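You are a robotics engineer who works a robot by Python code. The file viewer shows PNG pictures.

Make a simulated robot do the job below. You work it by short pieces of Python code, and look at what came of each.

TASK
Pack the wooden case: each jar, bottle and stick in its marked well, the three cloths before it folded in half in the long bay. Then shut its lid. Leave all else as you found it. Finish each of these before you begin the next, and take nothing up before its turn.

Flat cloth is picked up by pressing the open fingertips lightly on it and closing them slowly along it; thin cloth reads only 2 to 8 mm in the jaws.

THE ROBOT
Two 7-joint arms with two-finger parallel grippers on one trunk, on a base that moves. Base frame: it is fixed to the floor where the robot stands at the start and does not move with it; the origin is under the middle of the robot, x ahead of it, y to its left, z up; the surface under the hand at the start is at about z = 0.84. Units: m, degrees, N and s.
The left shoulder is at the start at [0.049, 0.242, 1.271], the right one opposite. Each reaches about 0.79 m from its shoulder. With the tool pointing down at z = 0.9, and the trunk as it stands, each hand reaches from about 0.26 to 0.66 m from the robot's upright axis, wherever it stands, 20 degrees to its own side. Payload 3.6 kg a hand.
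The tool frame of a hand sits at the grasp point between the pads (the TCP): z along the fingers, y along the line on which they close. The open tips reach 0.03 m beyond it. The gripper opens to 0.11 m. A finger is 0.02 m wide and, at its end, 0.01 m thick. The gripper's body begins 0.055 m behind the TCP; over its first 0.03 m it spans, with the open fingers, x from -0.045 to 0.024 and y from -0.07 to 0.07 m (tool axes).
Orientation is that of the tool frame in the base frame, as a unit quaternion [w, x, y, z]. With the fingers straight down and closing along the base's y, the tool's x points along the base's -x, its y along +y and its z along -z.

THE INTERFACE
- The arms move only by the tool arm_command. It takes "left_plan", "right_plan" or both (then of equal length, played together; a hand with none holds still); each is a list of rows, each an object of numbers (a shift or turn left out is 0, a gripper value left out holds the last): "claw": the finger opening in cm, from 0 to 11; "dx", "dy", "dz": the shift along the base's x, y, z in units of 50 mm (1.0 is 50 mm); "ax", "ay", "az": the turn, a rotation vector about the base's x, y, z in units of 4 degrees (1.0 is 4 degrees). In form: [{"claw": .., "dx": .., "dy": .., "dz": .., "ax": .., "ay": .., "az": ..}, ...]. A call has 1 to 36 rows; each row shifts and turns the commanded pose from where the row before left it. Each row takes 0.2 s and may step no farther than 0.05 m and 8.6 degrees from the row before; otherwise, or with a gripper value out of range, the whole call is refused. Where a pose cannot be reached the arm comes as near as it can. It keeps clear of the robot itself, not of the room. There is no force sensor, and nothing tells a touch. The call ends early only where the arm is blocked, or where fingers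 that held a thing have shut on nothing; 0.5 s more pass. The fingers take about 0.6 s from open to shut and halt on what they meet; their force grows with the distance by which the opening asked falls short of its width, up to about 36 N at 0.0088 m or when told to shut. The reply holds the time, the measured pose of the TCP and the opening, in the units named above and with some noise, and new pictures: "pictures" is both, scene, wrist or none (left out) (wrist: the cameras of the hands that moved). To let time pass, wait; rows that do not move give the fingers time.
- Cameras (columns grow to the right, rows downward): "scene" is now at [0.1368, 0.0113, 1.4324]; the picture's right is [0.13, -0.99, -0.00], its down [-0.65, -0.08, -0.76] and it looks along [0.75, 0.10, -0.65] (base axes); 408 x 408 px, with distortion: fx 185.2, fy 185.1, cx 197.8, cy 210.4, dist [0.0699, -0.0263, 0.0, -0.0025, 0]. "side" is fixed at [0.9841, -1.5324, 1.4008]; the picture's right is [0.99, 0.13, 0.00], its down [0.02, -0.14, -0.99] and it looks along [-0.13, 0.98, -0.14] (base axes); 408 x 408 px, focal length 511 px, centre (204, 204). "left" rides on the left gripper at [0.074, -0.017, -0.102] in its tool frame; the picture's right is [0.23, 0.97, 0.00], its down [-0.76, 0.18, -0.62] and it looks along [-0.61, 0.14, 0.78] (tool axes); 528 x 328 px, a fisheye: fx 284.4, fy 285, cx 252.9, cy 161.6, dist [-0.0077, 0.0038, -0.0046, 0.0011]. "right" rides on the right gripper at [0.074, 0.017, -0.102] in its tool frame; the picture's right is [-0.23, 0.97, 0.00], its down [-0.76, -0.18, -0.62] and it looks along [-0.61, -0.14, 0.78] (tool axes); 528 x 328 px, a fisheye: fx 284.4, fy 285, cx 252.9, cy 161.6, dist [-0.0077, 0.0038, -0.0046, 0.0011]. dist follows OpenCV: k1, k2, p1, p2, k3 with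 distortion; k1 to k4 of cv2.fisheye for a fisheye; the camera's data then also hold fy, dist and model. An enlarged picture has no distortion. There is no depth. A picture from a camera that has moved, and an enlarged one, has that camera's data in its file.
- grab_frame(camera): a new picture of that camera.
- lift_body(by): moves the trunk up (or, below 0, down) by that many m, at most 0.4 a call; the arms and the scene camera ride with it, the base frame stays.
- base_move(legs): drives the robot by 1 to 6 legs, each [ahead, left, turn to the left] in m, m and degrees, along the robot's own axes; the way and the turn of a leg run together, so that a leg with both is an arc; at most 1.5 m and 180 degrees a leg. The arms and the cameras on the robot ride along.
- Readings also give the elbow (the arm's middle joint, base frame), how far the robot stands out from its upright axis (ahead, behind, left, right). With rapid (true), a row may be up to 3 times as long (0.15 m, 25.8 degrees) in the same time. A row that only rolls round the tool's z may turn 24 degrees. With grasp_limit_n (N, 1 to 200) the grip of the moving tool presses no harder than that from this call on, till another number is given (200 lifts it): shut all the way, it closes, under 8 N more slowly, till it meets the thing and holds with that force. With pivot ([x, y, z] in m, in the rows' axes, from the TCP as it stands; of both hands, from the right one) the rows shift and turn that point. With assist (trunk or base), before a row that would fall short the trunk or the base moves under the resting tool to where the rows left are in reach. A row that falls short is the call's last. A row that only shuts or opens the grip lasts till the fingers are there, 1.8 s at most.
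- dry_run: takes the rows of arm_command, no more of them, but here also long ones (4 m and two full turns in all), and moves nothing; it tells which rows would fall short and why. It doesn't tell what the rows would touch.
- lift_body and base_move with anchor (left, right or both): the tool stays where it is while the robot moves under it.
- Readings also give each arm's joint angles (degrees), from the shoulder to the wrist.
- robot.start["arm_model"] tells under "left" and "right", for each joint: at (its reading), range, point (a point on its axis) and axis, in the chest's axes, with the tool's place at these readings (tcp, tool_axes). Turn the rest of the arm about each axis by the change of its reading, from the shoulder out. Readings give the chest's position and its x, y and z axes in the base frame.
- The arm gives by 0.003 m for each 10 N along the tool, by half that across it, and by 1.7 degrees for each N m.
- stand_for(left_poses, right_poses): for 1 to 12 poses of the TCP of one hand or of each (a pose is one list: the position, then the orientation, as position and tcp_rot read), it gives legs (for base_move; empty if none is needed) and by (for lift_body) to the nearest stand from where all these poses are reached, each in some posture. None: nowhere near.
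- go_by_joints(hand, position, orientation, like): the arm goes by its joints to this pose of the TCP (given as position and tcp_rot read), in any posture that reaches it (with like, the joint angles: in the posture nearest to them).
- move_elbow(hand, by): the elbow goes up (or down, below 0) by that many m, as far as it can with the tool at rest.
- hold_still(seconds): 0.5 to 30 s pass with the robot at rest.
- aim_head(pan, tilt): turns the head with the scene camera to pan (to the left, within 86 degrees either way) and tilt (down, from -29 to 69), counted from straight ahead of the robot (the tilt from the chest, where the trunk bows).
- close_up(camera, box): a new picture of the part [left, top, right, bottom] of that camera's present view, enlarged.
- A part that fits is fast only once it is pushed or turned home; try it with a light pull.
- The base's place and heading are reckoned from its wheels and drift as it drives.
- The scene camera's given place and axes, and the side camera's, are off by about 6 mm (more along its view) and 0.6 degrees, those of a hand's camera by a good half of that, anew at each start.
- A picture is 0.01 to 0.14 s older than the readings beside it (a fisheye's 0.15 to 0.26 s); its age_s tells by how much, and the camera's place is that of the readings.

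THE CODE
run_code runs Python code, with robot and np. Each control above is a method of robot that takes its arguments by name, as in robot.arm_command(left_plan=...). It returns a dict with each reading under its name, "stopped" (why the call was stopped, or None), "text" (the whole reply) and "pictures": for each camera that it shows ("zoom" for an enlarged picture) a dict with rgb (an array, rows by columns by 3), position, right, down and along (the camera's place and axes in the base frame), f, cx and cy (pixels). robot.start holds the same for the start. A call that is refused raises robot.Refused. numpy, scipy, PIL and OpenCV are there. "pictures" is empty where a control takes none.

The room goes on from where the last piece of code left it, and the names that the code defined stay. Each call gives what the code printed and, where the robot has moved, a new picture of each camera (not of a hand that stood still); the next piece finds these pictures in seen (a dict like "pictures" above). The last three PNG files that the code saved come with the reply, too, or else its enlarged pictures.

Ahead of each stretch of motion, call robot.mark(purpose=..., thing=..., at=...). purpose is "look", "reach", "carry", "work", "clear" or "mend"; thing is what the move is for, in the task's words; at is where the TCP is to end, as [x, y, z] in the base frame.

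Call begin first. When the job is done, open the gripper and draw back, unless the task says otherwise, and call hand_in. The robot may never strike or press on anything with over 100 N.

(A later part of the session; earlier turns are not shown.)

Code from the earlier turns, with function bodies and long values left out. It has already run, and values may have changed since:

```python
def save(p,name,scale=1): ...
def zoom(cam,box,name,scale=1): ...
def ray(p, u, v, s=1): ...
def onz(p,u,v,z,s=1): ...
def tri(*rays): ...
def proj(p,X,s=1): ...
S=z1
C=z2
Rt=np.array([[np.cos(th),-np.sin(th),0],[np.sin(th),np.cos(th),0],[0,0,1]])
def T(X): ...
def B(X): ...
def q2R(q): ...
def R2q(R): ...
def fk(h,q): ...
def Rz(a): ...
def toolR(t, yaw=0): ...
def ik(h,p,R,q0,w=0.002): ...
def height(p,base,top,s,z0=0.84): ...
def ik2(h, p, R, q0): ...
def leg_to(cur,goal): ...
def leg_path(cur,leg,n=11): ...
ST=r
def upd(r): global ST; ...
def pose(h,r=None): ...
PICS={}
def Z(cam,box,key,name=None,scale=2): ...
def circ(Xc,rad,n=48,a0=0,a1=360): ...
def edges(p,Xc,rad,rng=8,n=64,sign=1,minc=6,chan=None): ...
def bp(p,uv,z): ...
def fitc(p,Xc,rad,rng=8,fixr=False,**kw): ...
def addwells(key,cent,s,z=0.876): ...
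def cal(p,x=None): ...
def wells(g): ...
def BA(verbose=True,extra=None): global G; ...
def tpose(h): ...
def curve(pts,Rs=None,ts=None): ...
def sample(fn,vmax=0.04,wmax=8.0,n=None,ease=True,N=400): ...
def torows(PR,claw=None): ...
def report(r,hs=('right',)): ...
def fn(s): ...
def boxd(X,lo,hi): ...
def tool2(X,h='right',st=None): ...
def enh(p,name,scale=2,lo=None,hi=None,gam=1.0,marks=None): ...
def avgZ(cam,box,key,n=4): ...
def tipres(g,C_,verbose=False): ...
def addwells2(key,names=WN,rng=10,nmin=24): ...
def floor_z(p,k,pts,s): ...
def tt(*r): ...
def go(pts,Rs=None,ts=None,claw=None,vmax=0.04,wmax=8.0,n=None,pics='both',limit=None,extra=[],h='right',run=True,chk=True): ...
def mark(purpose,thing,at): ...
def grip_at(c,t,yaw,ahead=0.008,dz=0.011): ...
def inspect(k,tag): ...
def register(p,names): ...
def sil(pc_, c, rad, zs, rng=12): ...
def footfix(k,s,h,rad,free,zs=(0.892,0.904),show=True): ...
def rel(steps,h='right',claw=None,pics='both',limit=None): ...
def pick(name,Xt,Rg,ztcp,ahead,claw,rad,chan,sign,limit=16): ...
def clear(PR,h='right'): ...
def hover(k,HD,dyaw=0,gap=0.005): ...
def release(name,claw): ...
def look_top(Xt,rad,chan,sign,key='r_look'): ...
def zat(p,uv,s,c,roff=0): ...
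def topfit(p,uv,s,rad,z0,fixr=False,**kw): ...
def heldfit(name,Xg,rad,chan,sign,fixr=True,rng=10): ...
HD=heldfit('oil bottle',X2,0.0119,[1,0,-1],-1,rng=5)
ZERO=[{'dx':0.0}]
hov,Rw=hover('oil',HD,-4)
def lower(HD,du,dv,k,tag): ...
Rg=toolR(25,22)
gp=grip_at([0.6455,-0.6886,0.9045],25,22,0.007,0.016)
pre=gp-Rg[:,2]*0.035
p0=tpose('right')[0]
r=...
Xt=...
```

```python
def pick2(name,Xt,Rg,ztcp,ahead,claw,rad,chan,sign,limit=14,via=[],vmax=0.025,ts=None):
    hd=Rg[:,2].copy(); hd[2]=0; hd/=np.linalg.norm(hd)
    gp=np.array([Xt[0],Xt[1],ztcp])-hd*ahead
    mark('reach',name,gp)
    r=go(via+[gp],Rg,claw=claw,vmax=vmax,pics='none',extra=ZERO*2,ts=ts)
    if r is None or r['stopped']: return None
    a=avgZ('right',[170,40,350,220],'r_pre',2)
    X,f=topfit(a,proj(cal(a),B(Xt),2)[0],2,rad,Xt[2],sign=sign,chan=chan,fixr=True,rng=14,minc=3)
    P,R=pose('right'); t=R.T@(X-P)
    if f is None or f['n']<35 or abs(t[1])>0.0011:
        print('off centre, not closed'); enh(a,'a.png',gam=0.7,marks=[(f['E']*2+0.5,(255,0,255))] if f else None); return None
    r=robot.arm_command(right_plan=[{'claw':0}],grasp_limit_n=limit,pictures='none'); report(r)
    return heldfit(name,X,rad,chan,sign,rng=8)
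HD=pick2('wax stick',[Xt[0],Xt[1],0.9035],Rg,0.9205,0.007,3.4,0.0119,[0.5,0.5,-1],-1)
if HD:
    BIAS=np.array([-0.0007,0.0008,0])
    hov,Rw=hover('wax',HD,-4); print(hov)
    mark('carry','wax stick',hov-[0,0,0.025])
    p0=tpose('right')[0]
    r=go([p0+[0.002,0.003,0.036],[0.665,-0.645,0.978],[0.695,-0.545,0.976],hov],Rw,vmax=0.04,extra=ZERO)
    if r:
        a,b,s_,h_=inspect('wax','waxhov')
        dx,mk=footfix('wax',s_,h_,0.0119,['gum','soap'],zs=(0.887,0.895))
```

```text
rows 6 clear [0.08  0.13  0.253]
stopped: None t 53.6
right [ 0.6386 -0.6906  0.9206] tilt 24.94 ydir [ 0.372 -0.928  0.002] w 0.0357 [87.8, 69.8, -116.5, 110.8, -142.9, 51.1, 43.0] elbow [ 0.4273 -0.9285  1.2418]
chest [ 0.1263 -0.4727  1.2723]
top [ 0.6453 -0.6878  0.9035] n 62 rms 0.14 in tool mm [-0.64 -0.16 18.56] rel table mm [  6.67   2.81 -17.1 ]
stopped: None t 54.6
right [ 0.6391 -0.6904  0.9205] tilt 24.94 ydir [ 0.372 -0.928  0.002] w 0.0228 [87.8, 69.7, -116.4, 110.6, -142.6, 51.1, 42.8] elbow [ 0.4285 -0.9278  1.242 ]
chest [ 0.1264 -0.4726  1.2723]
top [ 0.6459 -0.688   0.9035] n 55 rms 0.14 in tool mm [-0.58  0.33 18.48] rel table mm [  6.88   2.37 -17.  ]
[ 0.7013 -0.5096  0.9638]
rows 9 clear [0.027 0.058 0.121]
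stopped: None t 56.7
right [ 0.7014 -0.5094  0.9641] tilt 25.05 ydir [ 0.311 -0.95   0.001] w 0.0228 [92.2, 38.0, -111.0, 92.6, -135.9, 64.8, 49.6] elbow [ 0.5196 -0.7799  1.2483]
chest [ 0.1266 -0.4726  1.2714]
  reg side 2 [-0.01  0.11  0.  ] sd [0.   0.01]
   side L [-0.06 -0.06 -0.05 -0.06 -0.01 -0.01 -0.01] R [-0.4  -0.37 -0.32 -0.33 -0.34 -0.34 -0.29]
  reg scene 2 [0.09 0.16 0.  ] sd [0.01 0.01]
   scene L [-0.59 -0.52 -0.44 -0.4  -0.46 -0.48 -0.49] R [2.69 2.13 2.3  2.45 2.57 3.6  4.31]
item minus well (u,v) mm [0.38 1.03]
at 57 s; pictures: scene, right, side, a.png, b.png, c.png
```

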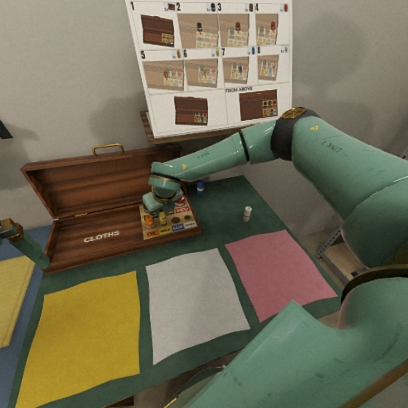

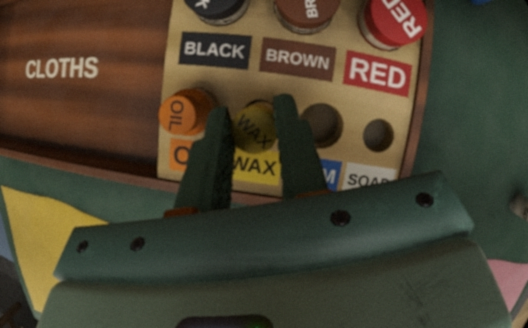

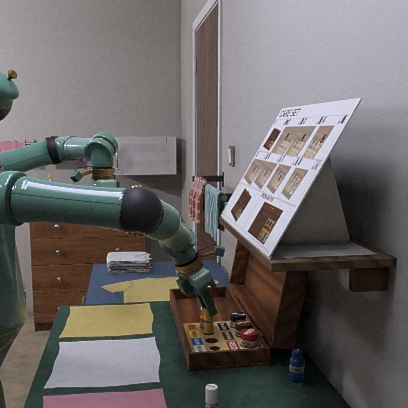

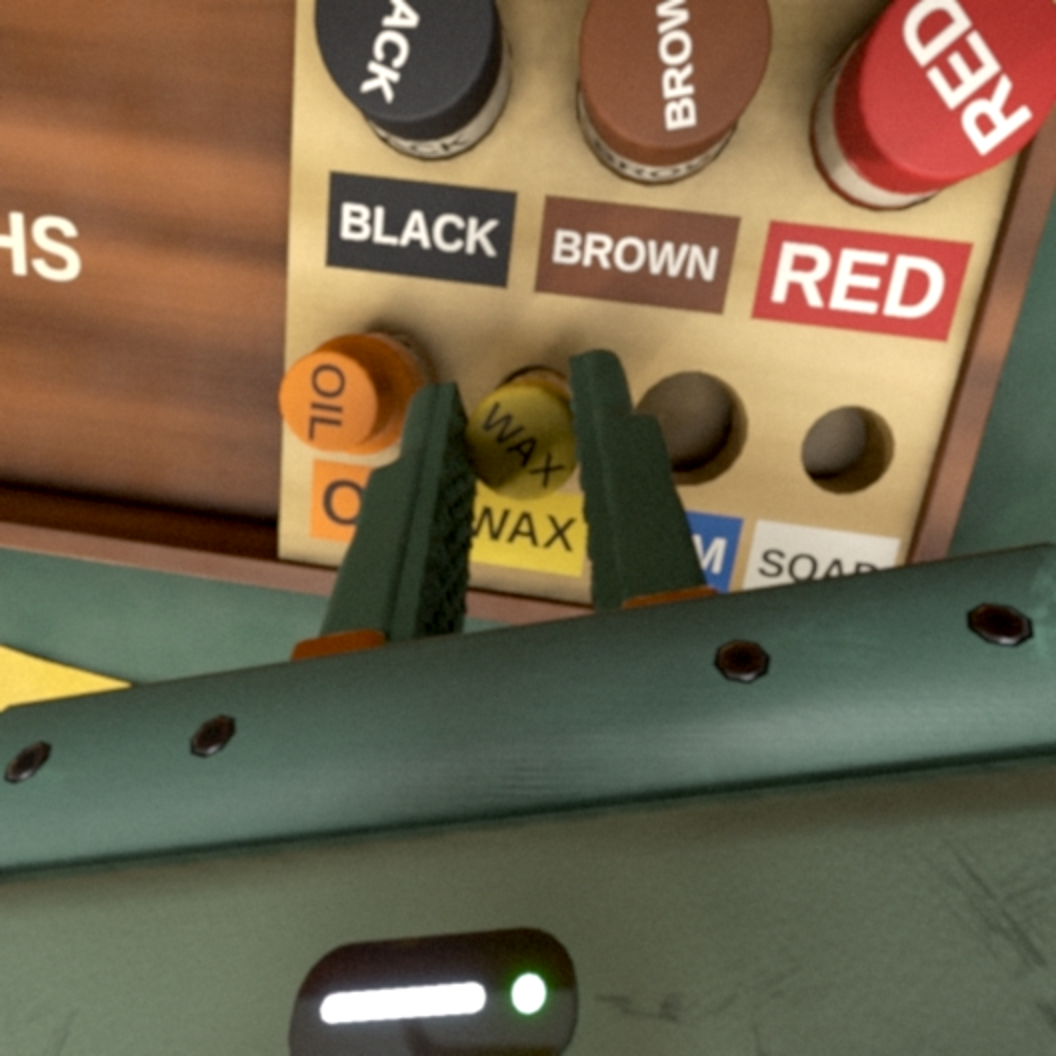

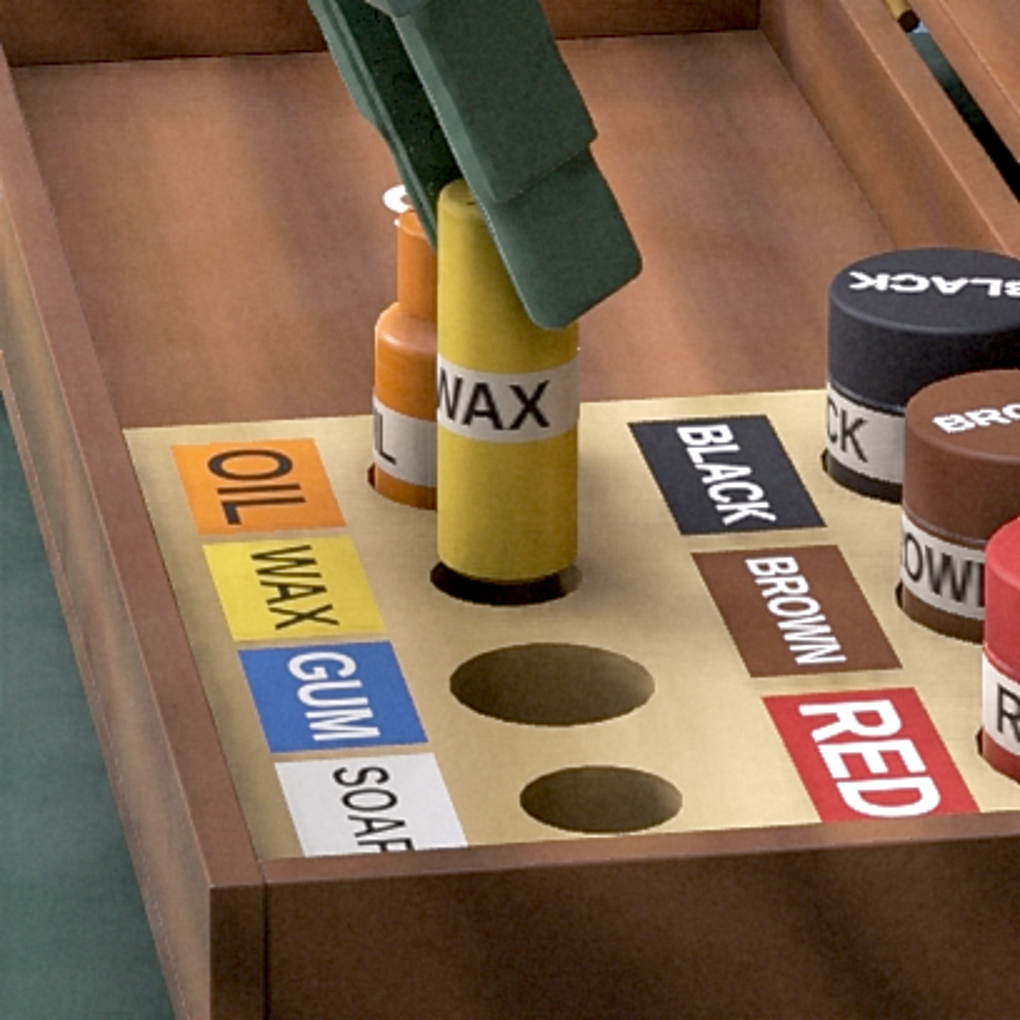

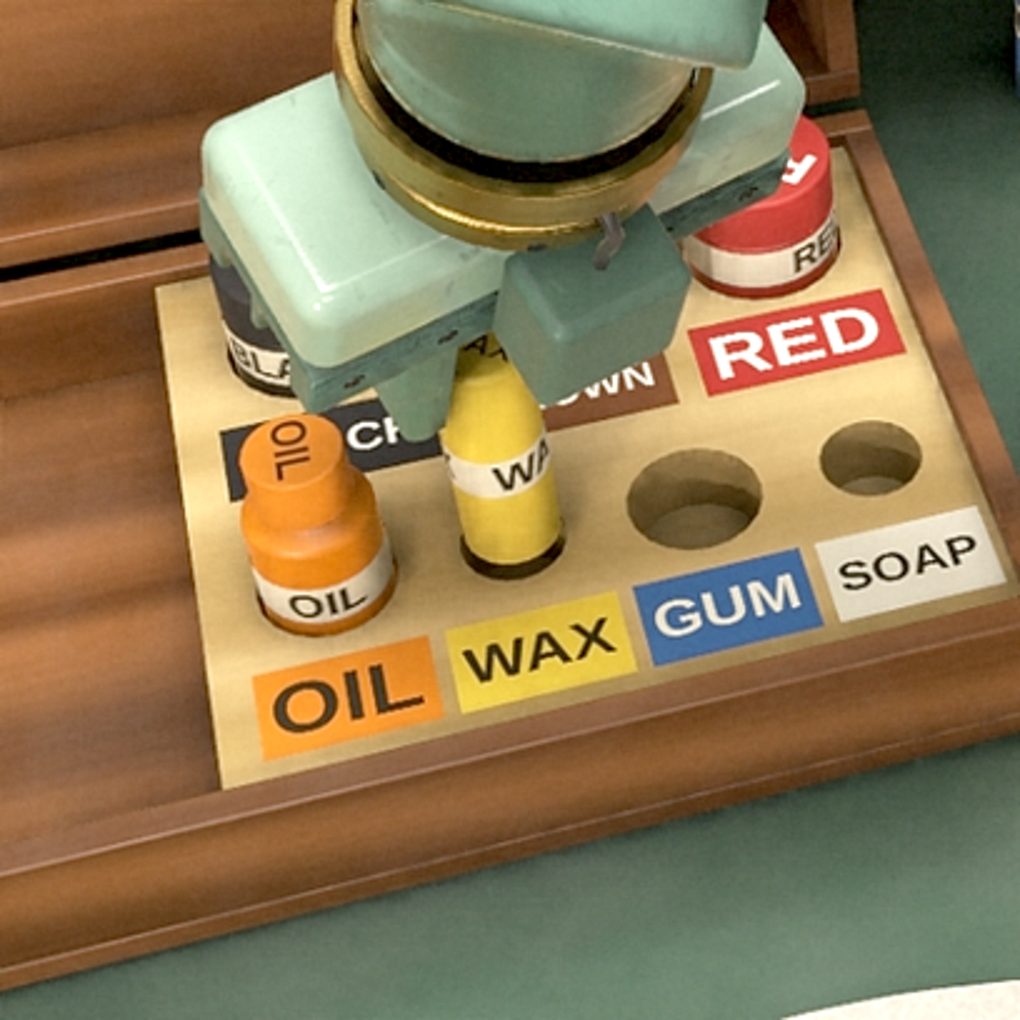

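```python
lower(HD,0.0,0.0005,'wax','waxdown')
```

```text
stopped: None t 58.3
right [ 0.7012 -0.5088  0.939 ] tilt 25.18 ydir [ 0.312 -0.95   0.002] w 0.0228 [88.8, 36.9, -110.9, 90.2, -137.9, 62.5, 51.1] elbow [ 0.5188 -0.7757  1.232 ]
chest [ 0.1266 -0.4725  1.2715]
z over goal -0.0
at 58 s; pictures: scene, right, side, b.png, c.png, a.png
```

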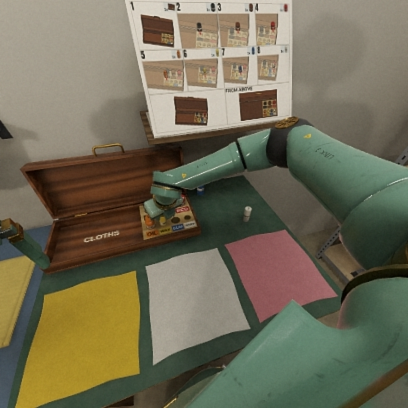

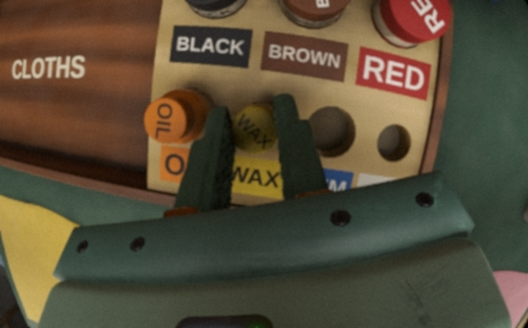

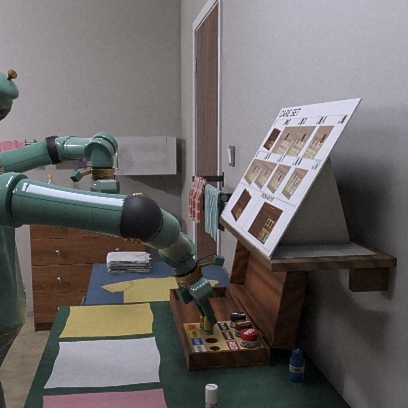

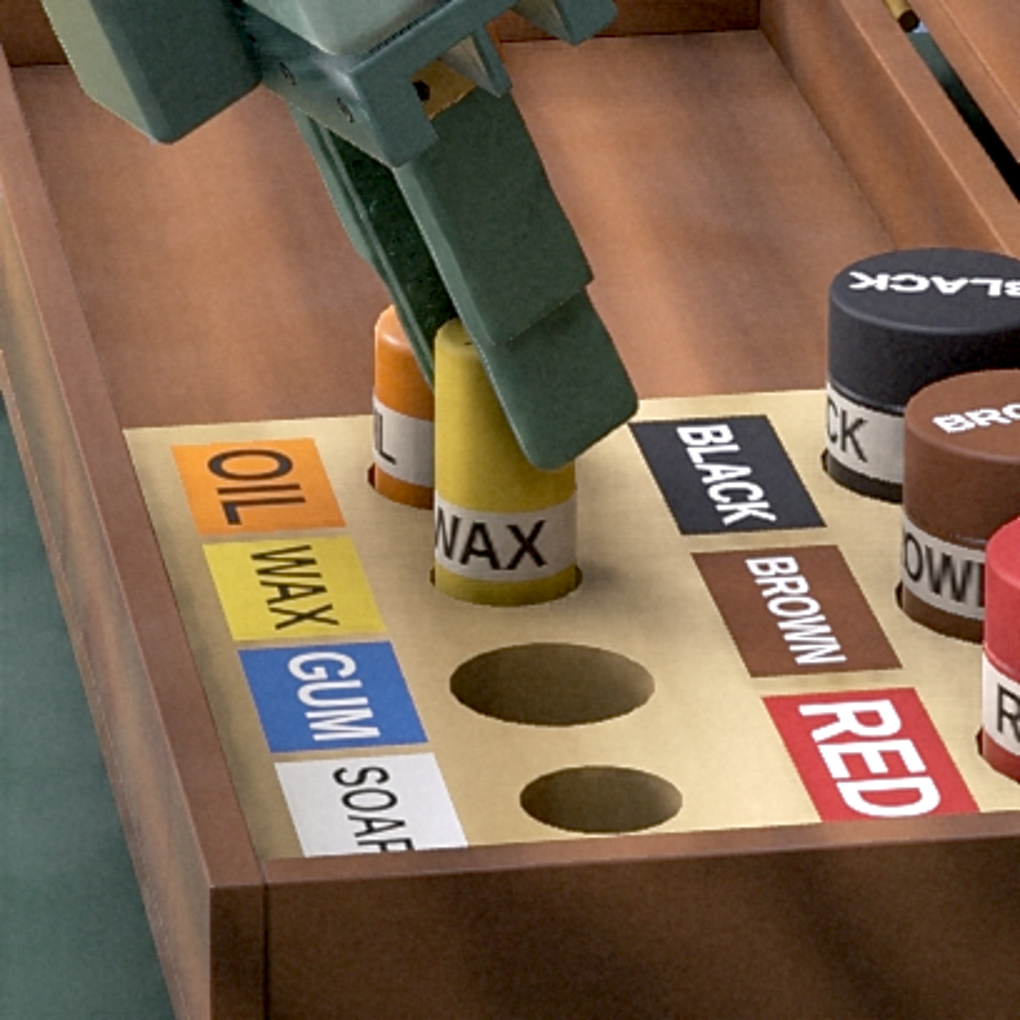

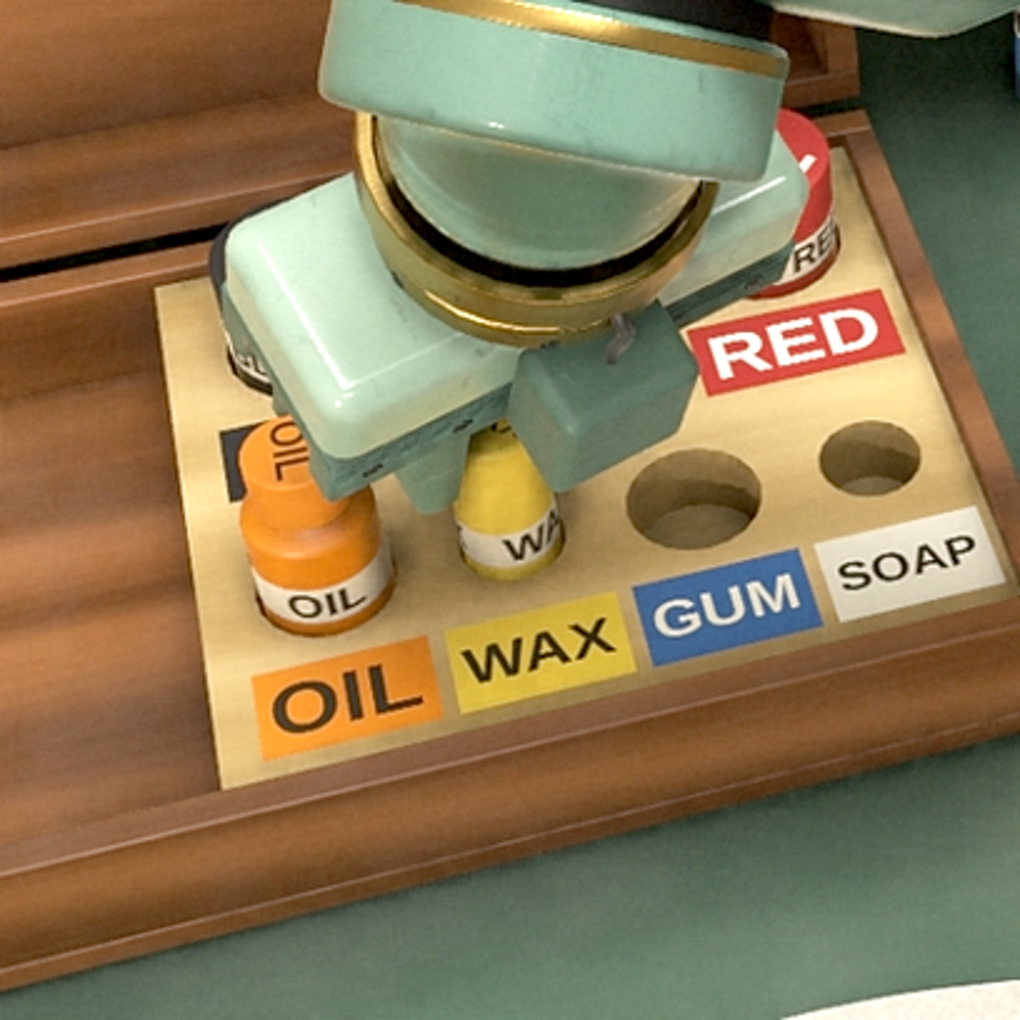

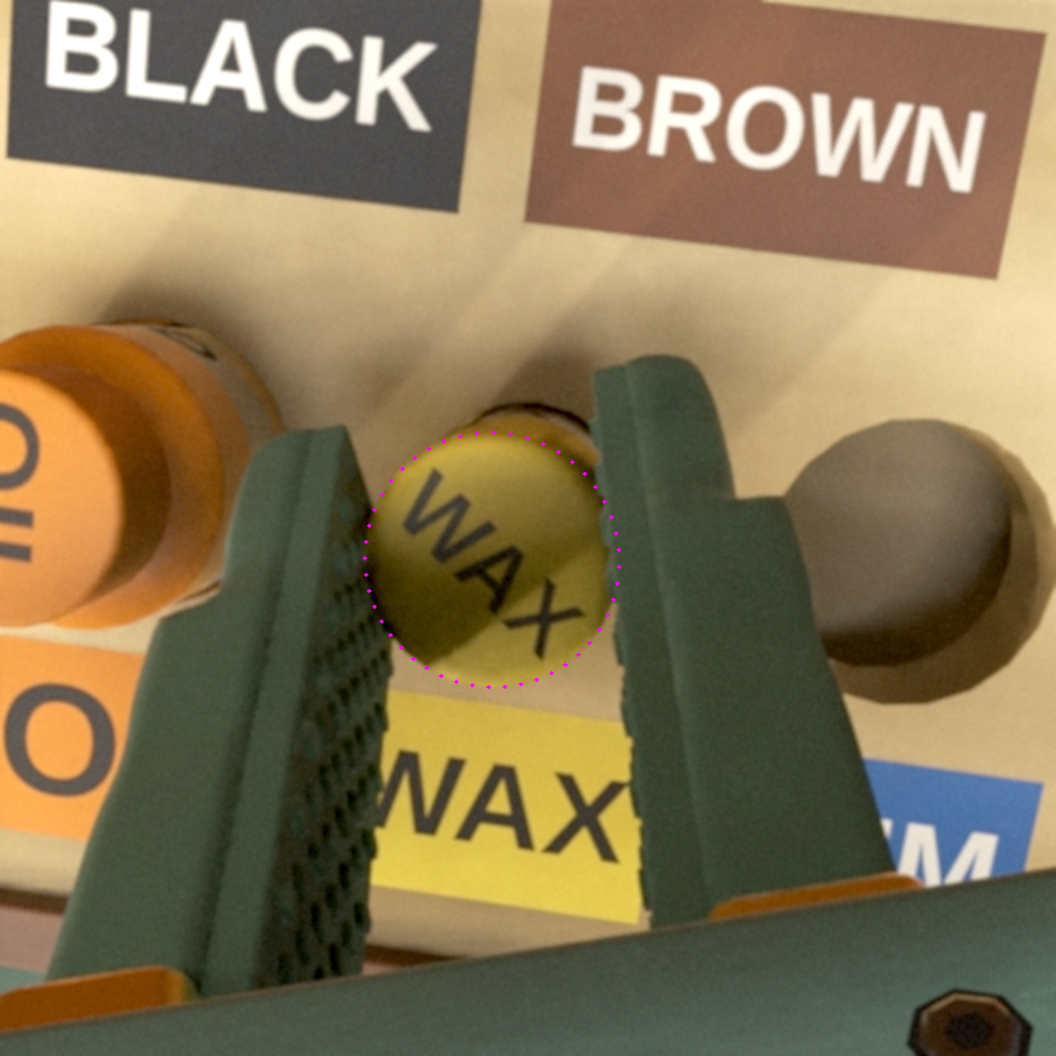

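```python
def chest(st=None):
    st=st or ST
    return np.array(st['chest position']),np.array(st['chest axes']).T
def ikT(h,p,R,q0=None,st=None):
    pc_,Rc_=chest(st); q0=ST[h+'_joint angles'] if q0 is None else q0
    return ik(h,Rc_.T@(B(p)-pc_),Rc_.T@Rt@R,np.array(q0,float))
for p,t,y in [([0.865,-0.712,0.9265],35,10),([0.698,-0.558,0.945],35,22),([0.698,-0.558,0.97],35,22),([0.698,-0.558,0.945],35,18)]:
    q,e1,e2=ikT('right',p,toolR(t,y)); print(np.round(q),e1,e2)
# gum place from head + side + hand views
gs=tri(ray(cal(PICS['h_items1']),123,181,2.5),ray(cal(PICS['s_hand1']),828,603,2.5)); print(T(gs[0]),gs[1])
S['cam']='side'; C['cam']='scene'
print('lid BR',tt(ray(cal(PICS['s_hand1']),611,549,2.5),ray(cal(PICS['h_wells1']),748,172,2.5)))
print('lid top right (rim)',tt(ray(cal(S),616,197,2),ray(cal(C),677,160,2)))
```

```text
[  77.   43.  -96.   48. -111.   39.   11.] 7.551407508062691e-07 0.0009332420771605061
[  86.   49. -110.  101. -153.   56.   57.] 8.64293246417581e-08 0.000195270820445715
[  90.   50. -110.  104. -151.   58.   55.] 8.690045188367251e-08 0.0001606472118150323
[  86.   48. -110.  101. -156.   59.   61.] 9.692786528543863e-08 0.00022338734240496587
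[ 0.8751 -0.7097  0.9092] [0. 0.]
lid BR (array([ 0.8392, -0.6347,  0.8946]), array([0.0003, 0.0003]))
lid top right (rim) (array([ 0.8717, -0.6322,  1.0755]), array([0.0045, 0.0045]))
at 58 s; pictures: none, as the robot has not moved
```

```python
def clear(PR,h='right'):
    sy=1 if h=='right' else -1
    m=[9,9,9]; lo=[0.731,-0.975,1.166]; hi=[0.98,-0.515,1.5]
    for p,R in PR:
        cam=p+R@np.array([0.083,0.019*sy,-0.114]); wr=p+R@np.array([0,0,-0.19])
        m[0]=min(m[0],boxd(cam,lo,hi)-0.025)
        m[1]=min(m[1],boxd(wr,lo,hi)-0.052)
        for X,rad in [(cam,0.025)]+[(p+R@np.array([0.024,y,z]),0) for y in (-0.07,0.07) for z in (-0.055,-0.085)]+[(p+R@np.array([0.01,y,0.03]),0) for y in (-0.03,0.03)]:
            if X[2]<1.12:
                du=0.838+(X[2]-0.89)*0.18-X[0]; dv=max(-0.635-X[1],X[1]+0.12)
                m[2]=min(m[2],max(du,dv)-rad)
    return np.round(m,3)
release('wax stick',3.0)
Rg=toolR(35,10); p0=tpose('right')[0]
Xg=[0.8751,-0.7097,0.908]
gp=np.array([0.8751,-0.7097,0.9265])-0.011*np.array([np.cos(np.radians(10)),np.sin(np.radians(10)),0])
pre=gp+[-0.04,-0.007,0.014]
mark('reach','gum bottle',gp)
r=go([p0+[-0.006,-0.003,0.026],[0.71,-0.60,0.972],[0.765,-0.705,0.957],pre],Rg,claw=lambda s:3.8 if s>0.3 else None,extra=ZERO*2)
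if r:
    a=avgZ('right',[160,0,380,220],'r_look',2)
    X,f=topfit(a,proj(cal(a),B(Xg),2)[0],2,0.0119,0.908,sign=-1,chan=[-0.5,-0.5,1],fixr=True,rng=8,minc=2)
    enh(a,'a.png',gam=0.7,marks=[(f['E']*2+0.5,(255,0,255))] if f else None)
```

```text
stopped: None t 58.9
right [ 0.7008 -0.5093  0.9385] tilt 25.11 ydir [ 0.312 -0.95  -0.001] w 0.0299 [88.8, 37.1, -110.8, 90.2, -137.7, 62.4, 51.0] elbow [ 0.5188 -0.7757  1.232 ]
chest [ 0.1266 -0.4725  1.2714]
rows 12 clear [0.029 0.018 0.044]
stopped: None t 61.4
right [ 0.8252 -0.7193  0.9403] tilt 34.97 ydir [ 0.171 -0.985 -0.003] w 0.0377 [85.2, 52.3, -109.6, 67.9, -119.6, 37.5, 31.2] elbow [ 0.4858 -0.8532  1.226 ]
chest [ 0.1262 -0.4727  1.2723]
top [ 0.877  -0.7085  0.908 ] n 44 rms 0.18 in tool mm [24.86 -1.72 56.81] rel table mm [ 51.84  10.83 -32.3 ]
at 61 s; pictures: scene, right, side, a.png
```

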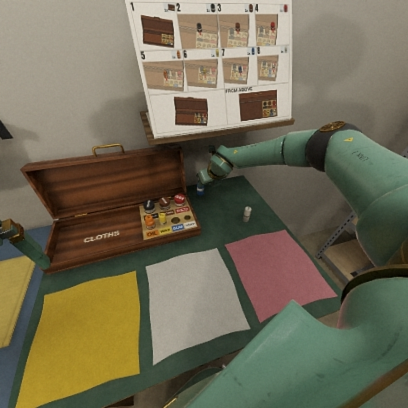

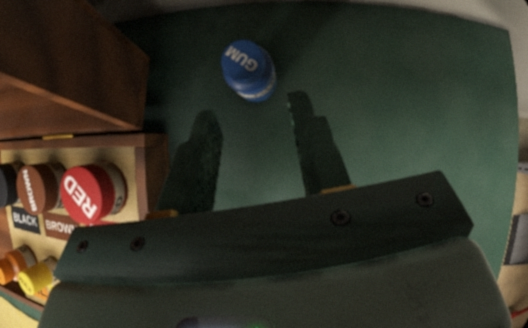

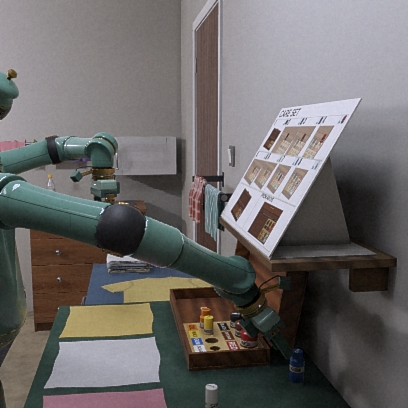

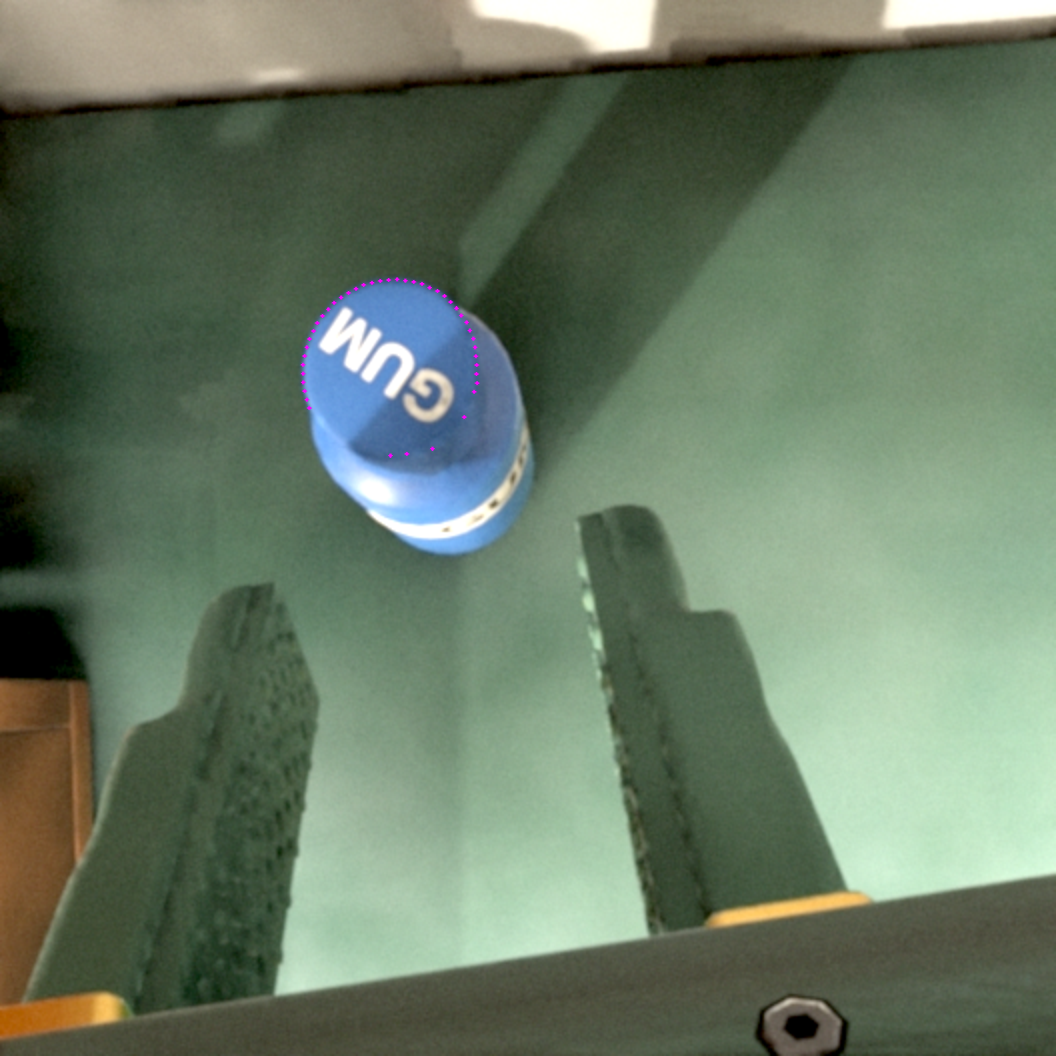

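```python
HD=pick2('gum bottle',[0.8765,-0.7087,0.908],Rg,0.9265,0.011,3.4,0.0119,[-0.5,-0.5,1],-1)
s=avgZ('side',[255,320,323,388],'s_tmp',1); enh(s,'b.png',2.5,gam=0.7)
```

```text
rows 6 clear [0.06  0.019 0.013]
stopped: None t 62.7
right [ 0.865  -0.7098  0.9258] tilt 35.03 ydir [ 0.168 -0.986  0.001] w 0.0338 [80.4, 42.1, -105.3, 48.0, -104.8, 35.9, 14.2] elbow [ 0.5043 -0.8035  1.2021]
chest [ 0.1262 -0.4727  1.2723]
top [ 0.8751 -0.7093  0.908 ] n 49 rms 0.17 in tool mm [-2.    1.17 20.33] rel table mm [ 10.09   0.52 -17.8 ]
off centre, not closed
at 63 s; pictures: scene, right, side, a.png, b.png
```

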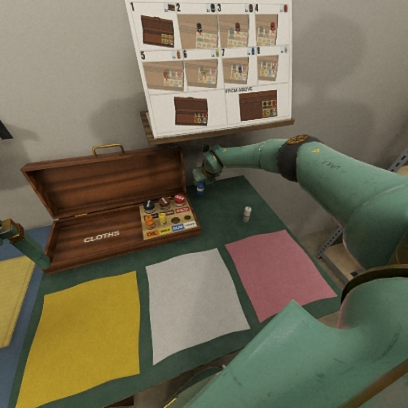

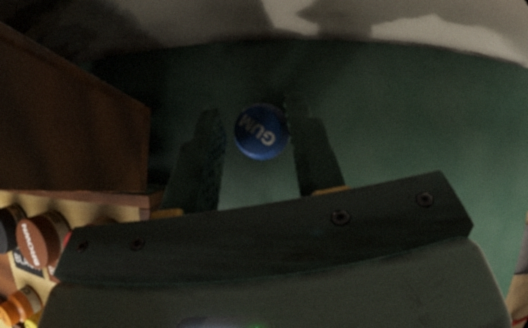

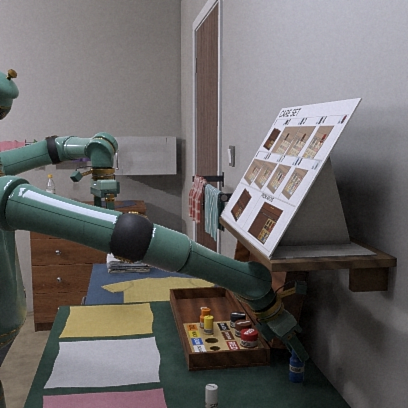

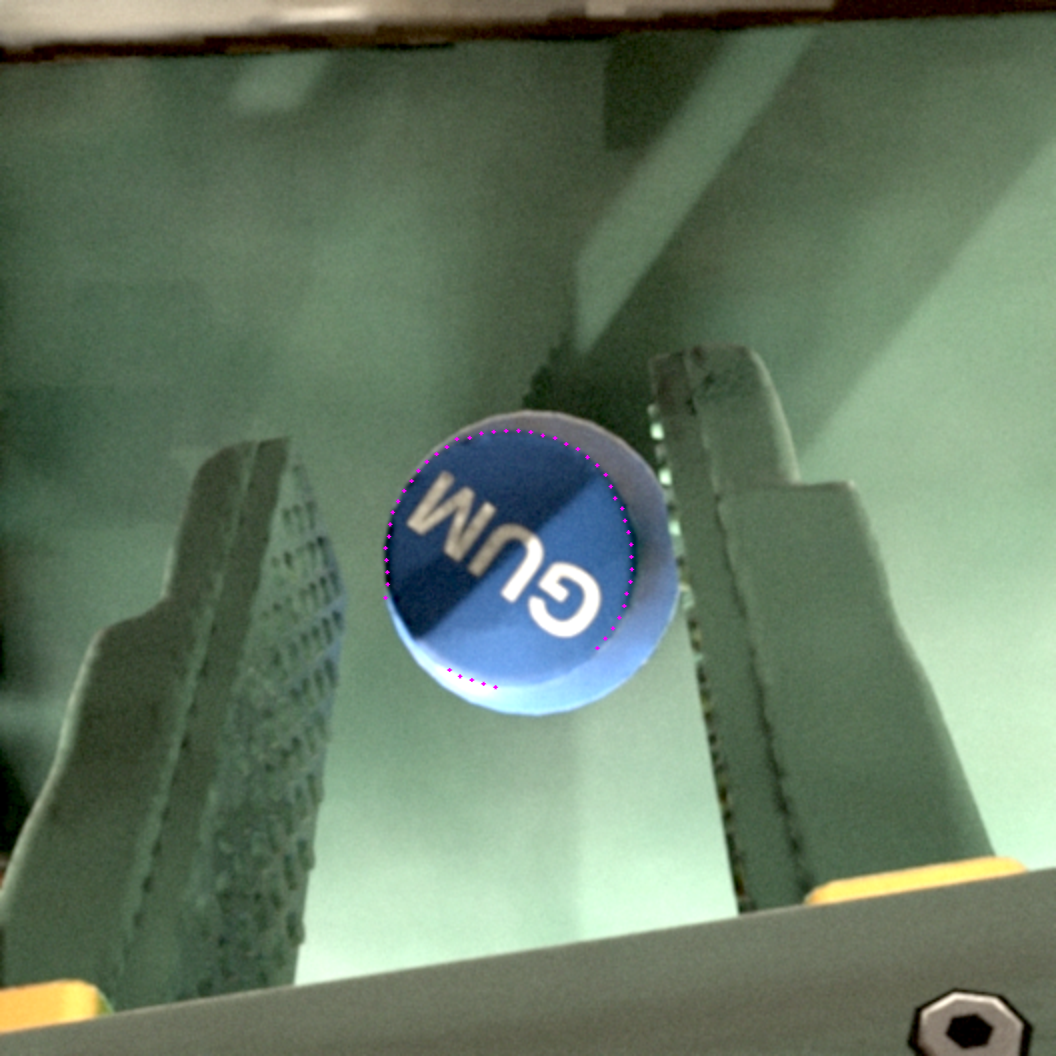

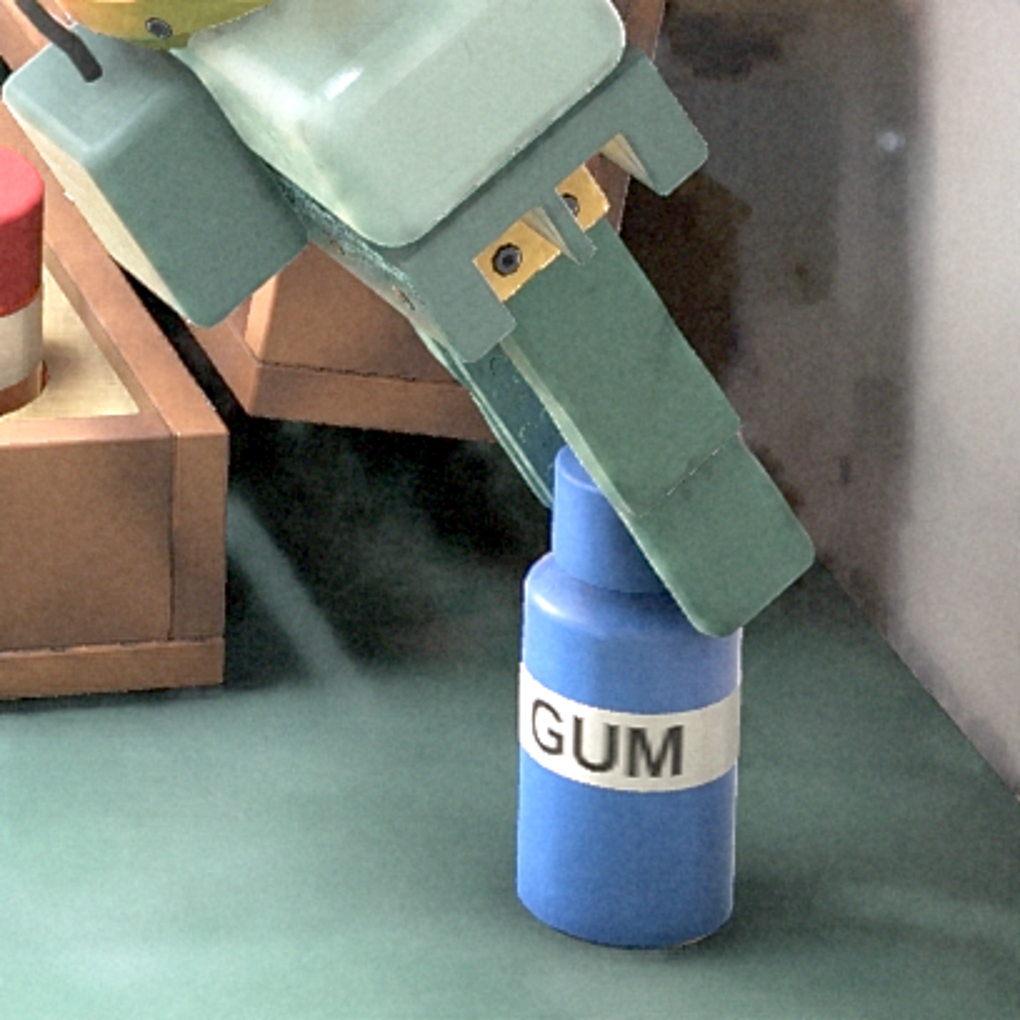

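```python
sh=Rg[:,1]*0.0009+[0,0,0.0006]
r=rel([tuple(sh),(0,0,0,0)],limit=14,pics='none')
HD=heldfit('gum bottle',B([0.8751,-0.7093,0.908]),0.0119,[-0.5,-0.5,1],-1,rng=8)
if 0.02<ST['right_width']<0.0245:
    hov,Rw=hover('gum',HD,10); print(hov)
    mark('carry','gum bottle',hov-[0,0,0.025])
    p0=tpose('right')[0]
    r=go([p0+[-0.008,-0.001,0.012],[0.79,-0.715,0.953],[0.725,-0.68,0.982],[0.70,-0.60,0.983],hov],Rw,vmax=0.04,extra=ZERO)
    if r:
        a,b,s_,h_=inspect('gum','gumhov')
        dx,mk=footfix('gum',s_,h_,0.0158,['soap'],zs=(0.887,0.895))
```

```text
stopped: None t 63.8
right [ 0.8656 -0.7109  0.9274] tilt 34.96 ydir [ 0.174 -0.985  0.   ] w 0.023 [80.4, 42.1, -104.9, 47.5, -103.9, 36.1, 12.6] elbow [ 0.5043 -0.8035  1.2021]
chest [ 0.1259 -0.4726  1.2723]
top [ 0.8749 -0.7086  0.908 ] n 38 rms 0.18 in tool mm [-3.22 -0.62 21.42] rel table mm [  9.38   2.29 -19.4 ]
[ 0.6991 -0.5575  0.9707]
rows 10 clear [0.018 0.013 0.014]
stopped: None t 66.0
right [ 0.6987 -0.5572  0.9699] tilt 35.0 ydir [ 0.339 -0.941 -0.002] w 0.0228 [89.3, 49.8, -109.9, 103.6, -152.2, 60.2, 57.1] elbow [ 0.495  -0.8404  1.2399]
chest [ 0.1263 -0.4725  1.2722]
  reg side 1 [-0.01  0.08  0.  ] sd [0. 0.]
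   side L [-0.17 -0.22 -0.19 -0.14 -0.14 -0.11 -0.02] R [-0.14 -0.18 -0.2  -0.23 -0.23 -0.25 -0.26]
  reg scene 1 [0.11 0.19 0.  ] sd [0. 0.]
   scene L [-0.79 -1.29 -1.28 -1.26 -1.27 -1.32 -1.32] R [-0.35 -0.46 -0.46 -0.42 -0.47 -0.55  4.65]
item minus well (u,v) mm [ 0.02 -0.88]
at 66 s; pictures: scene, right, side, a.png, b.png, c.png
```

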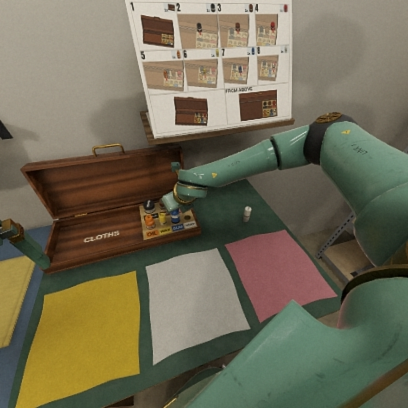

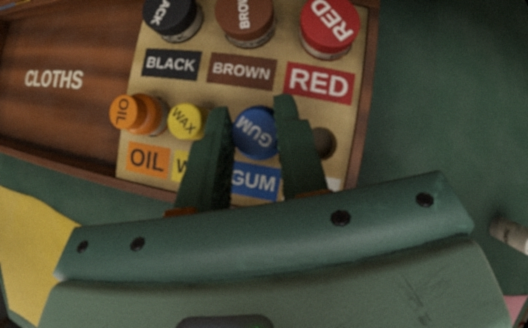

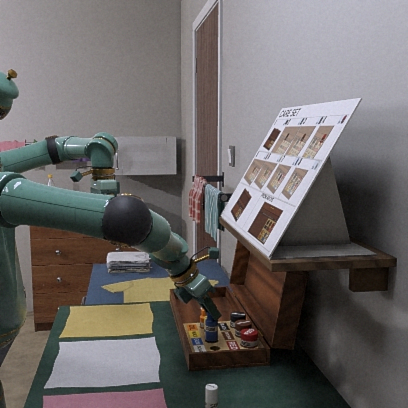

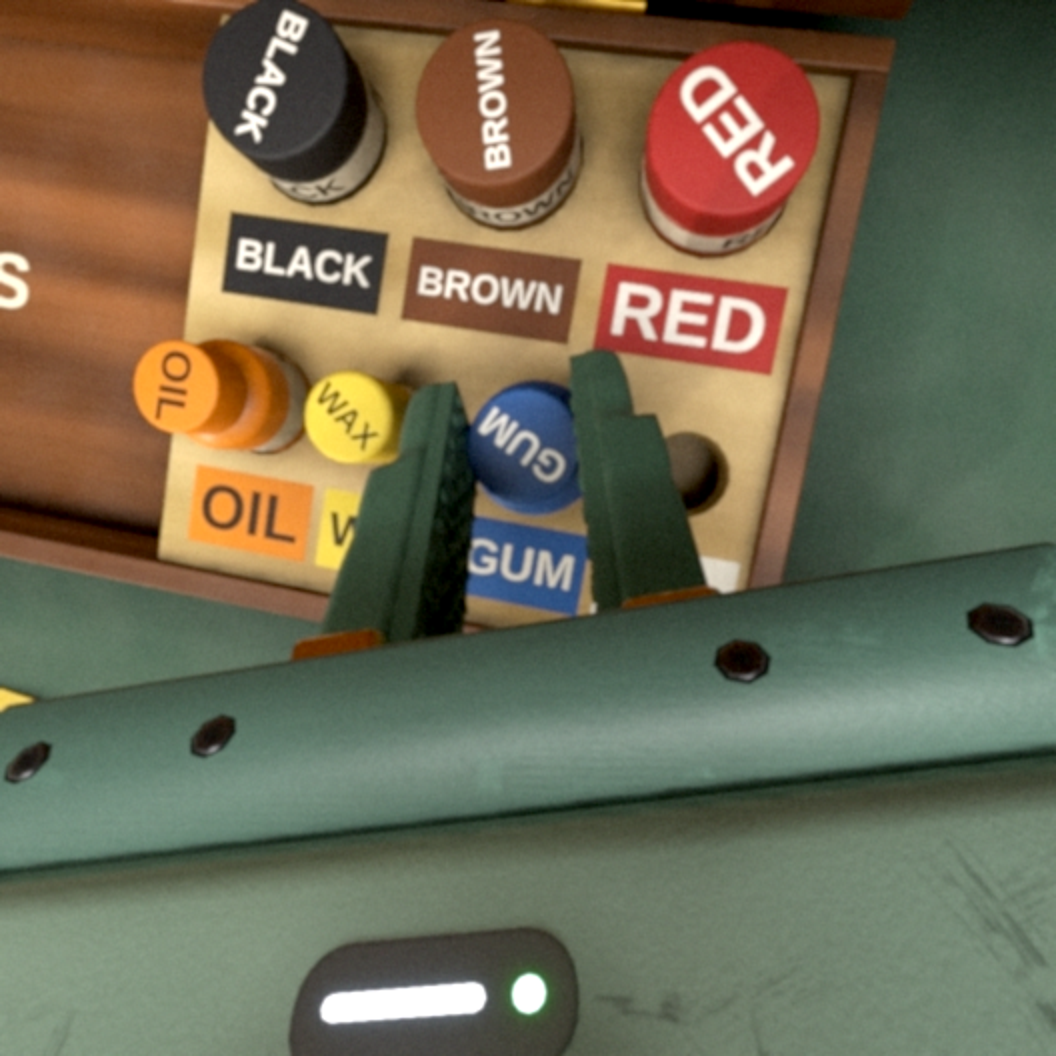

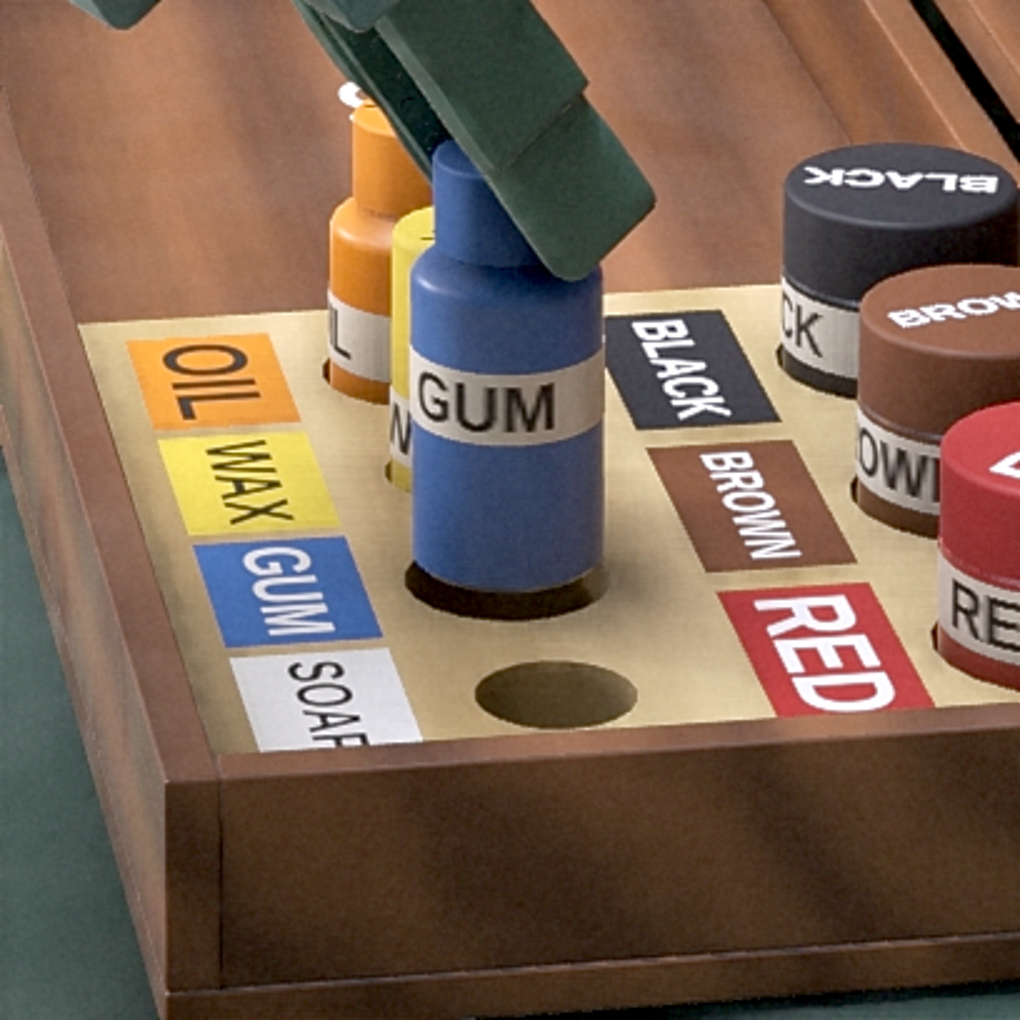

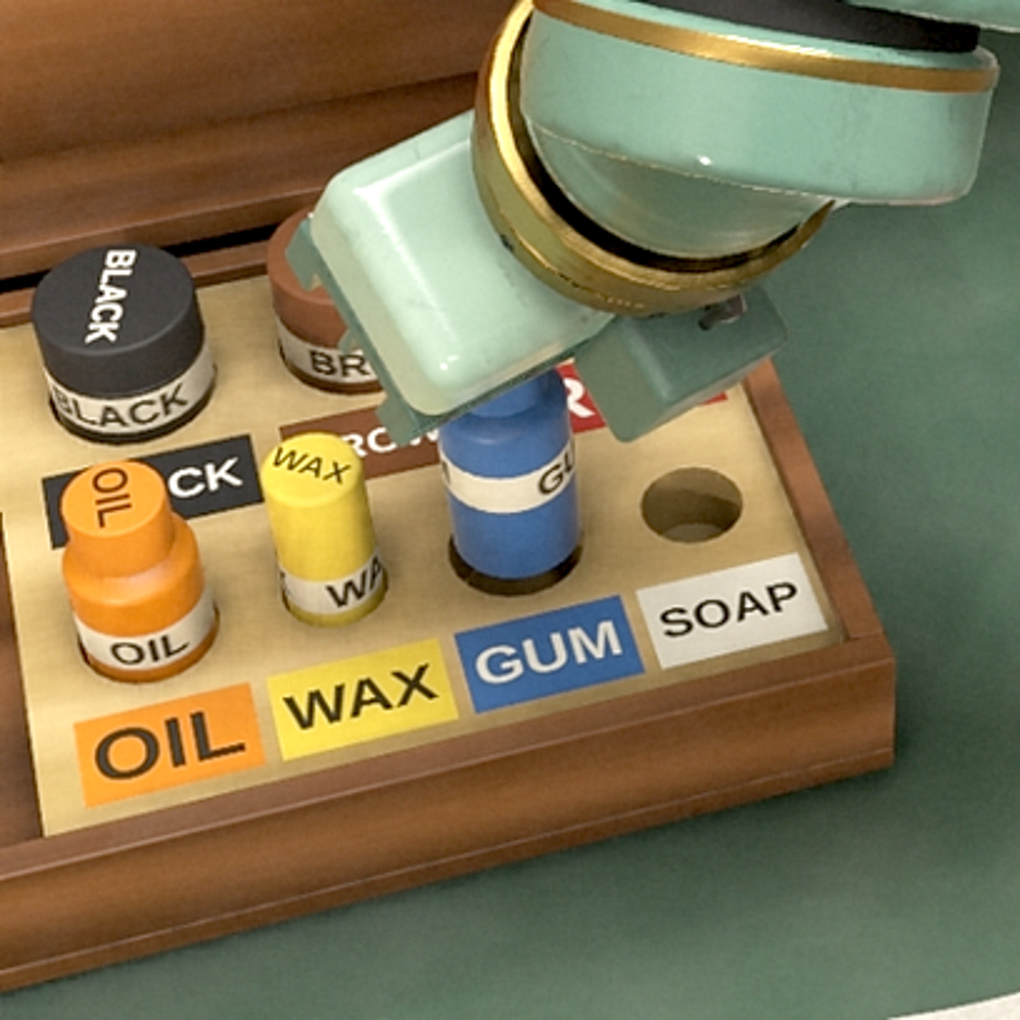

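```python
HD['z']-=0.001
lower(HD,0.0,0.0008,'gum','gumdown')
```

```text
stopped: None t 67.7
right [ 0.6997 -0.5568  0.9449] tilt 35.0 ydir [ 0.339 -0.941 -0.002] w 0.0228 [86.8, 48.1, -111.3, 100.8, -154.3, 57.2, 60.3] elbow [ 0.4972 -0.8329  1.23  ]
chest [ 0.1262 -0.4727  1.2727]
z over goal -0.0
at 68 s; pictures: scene, right, side, b.png, c.png, a.png
```

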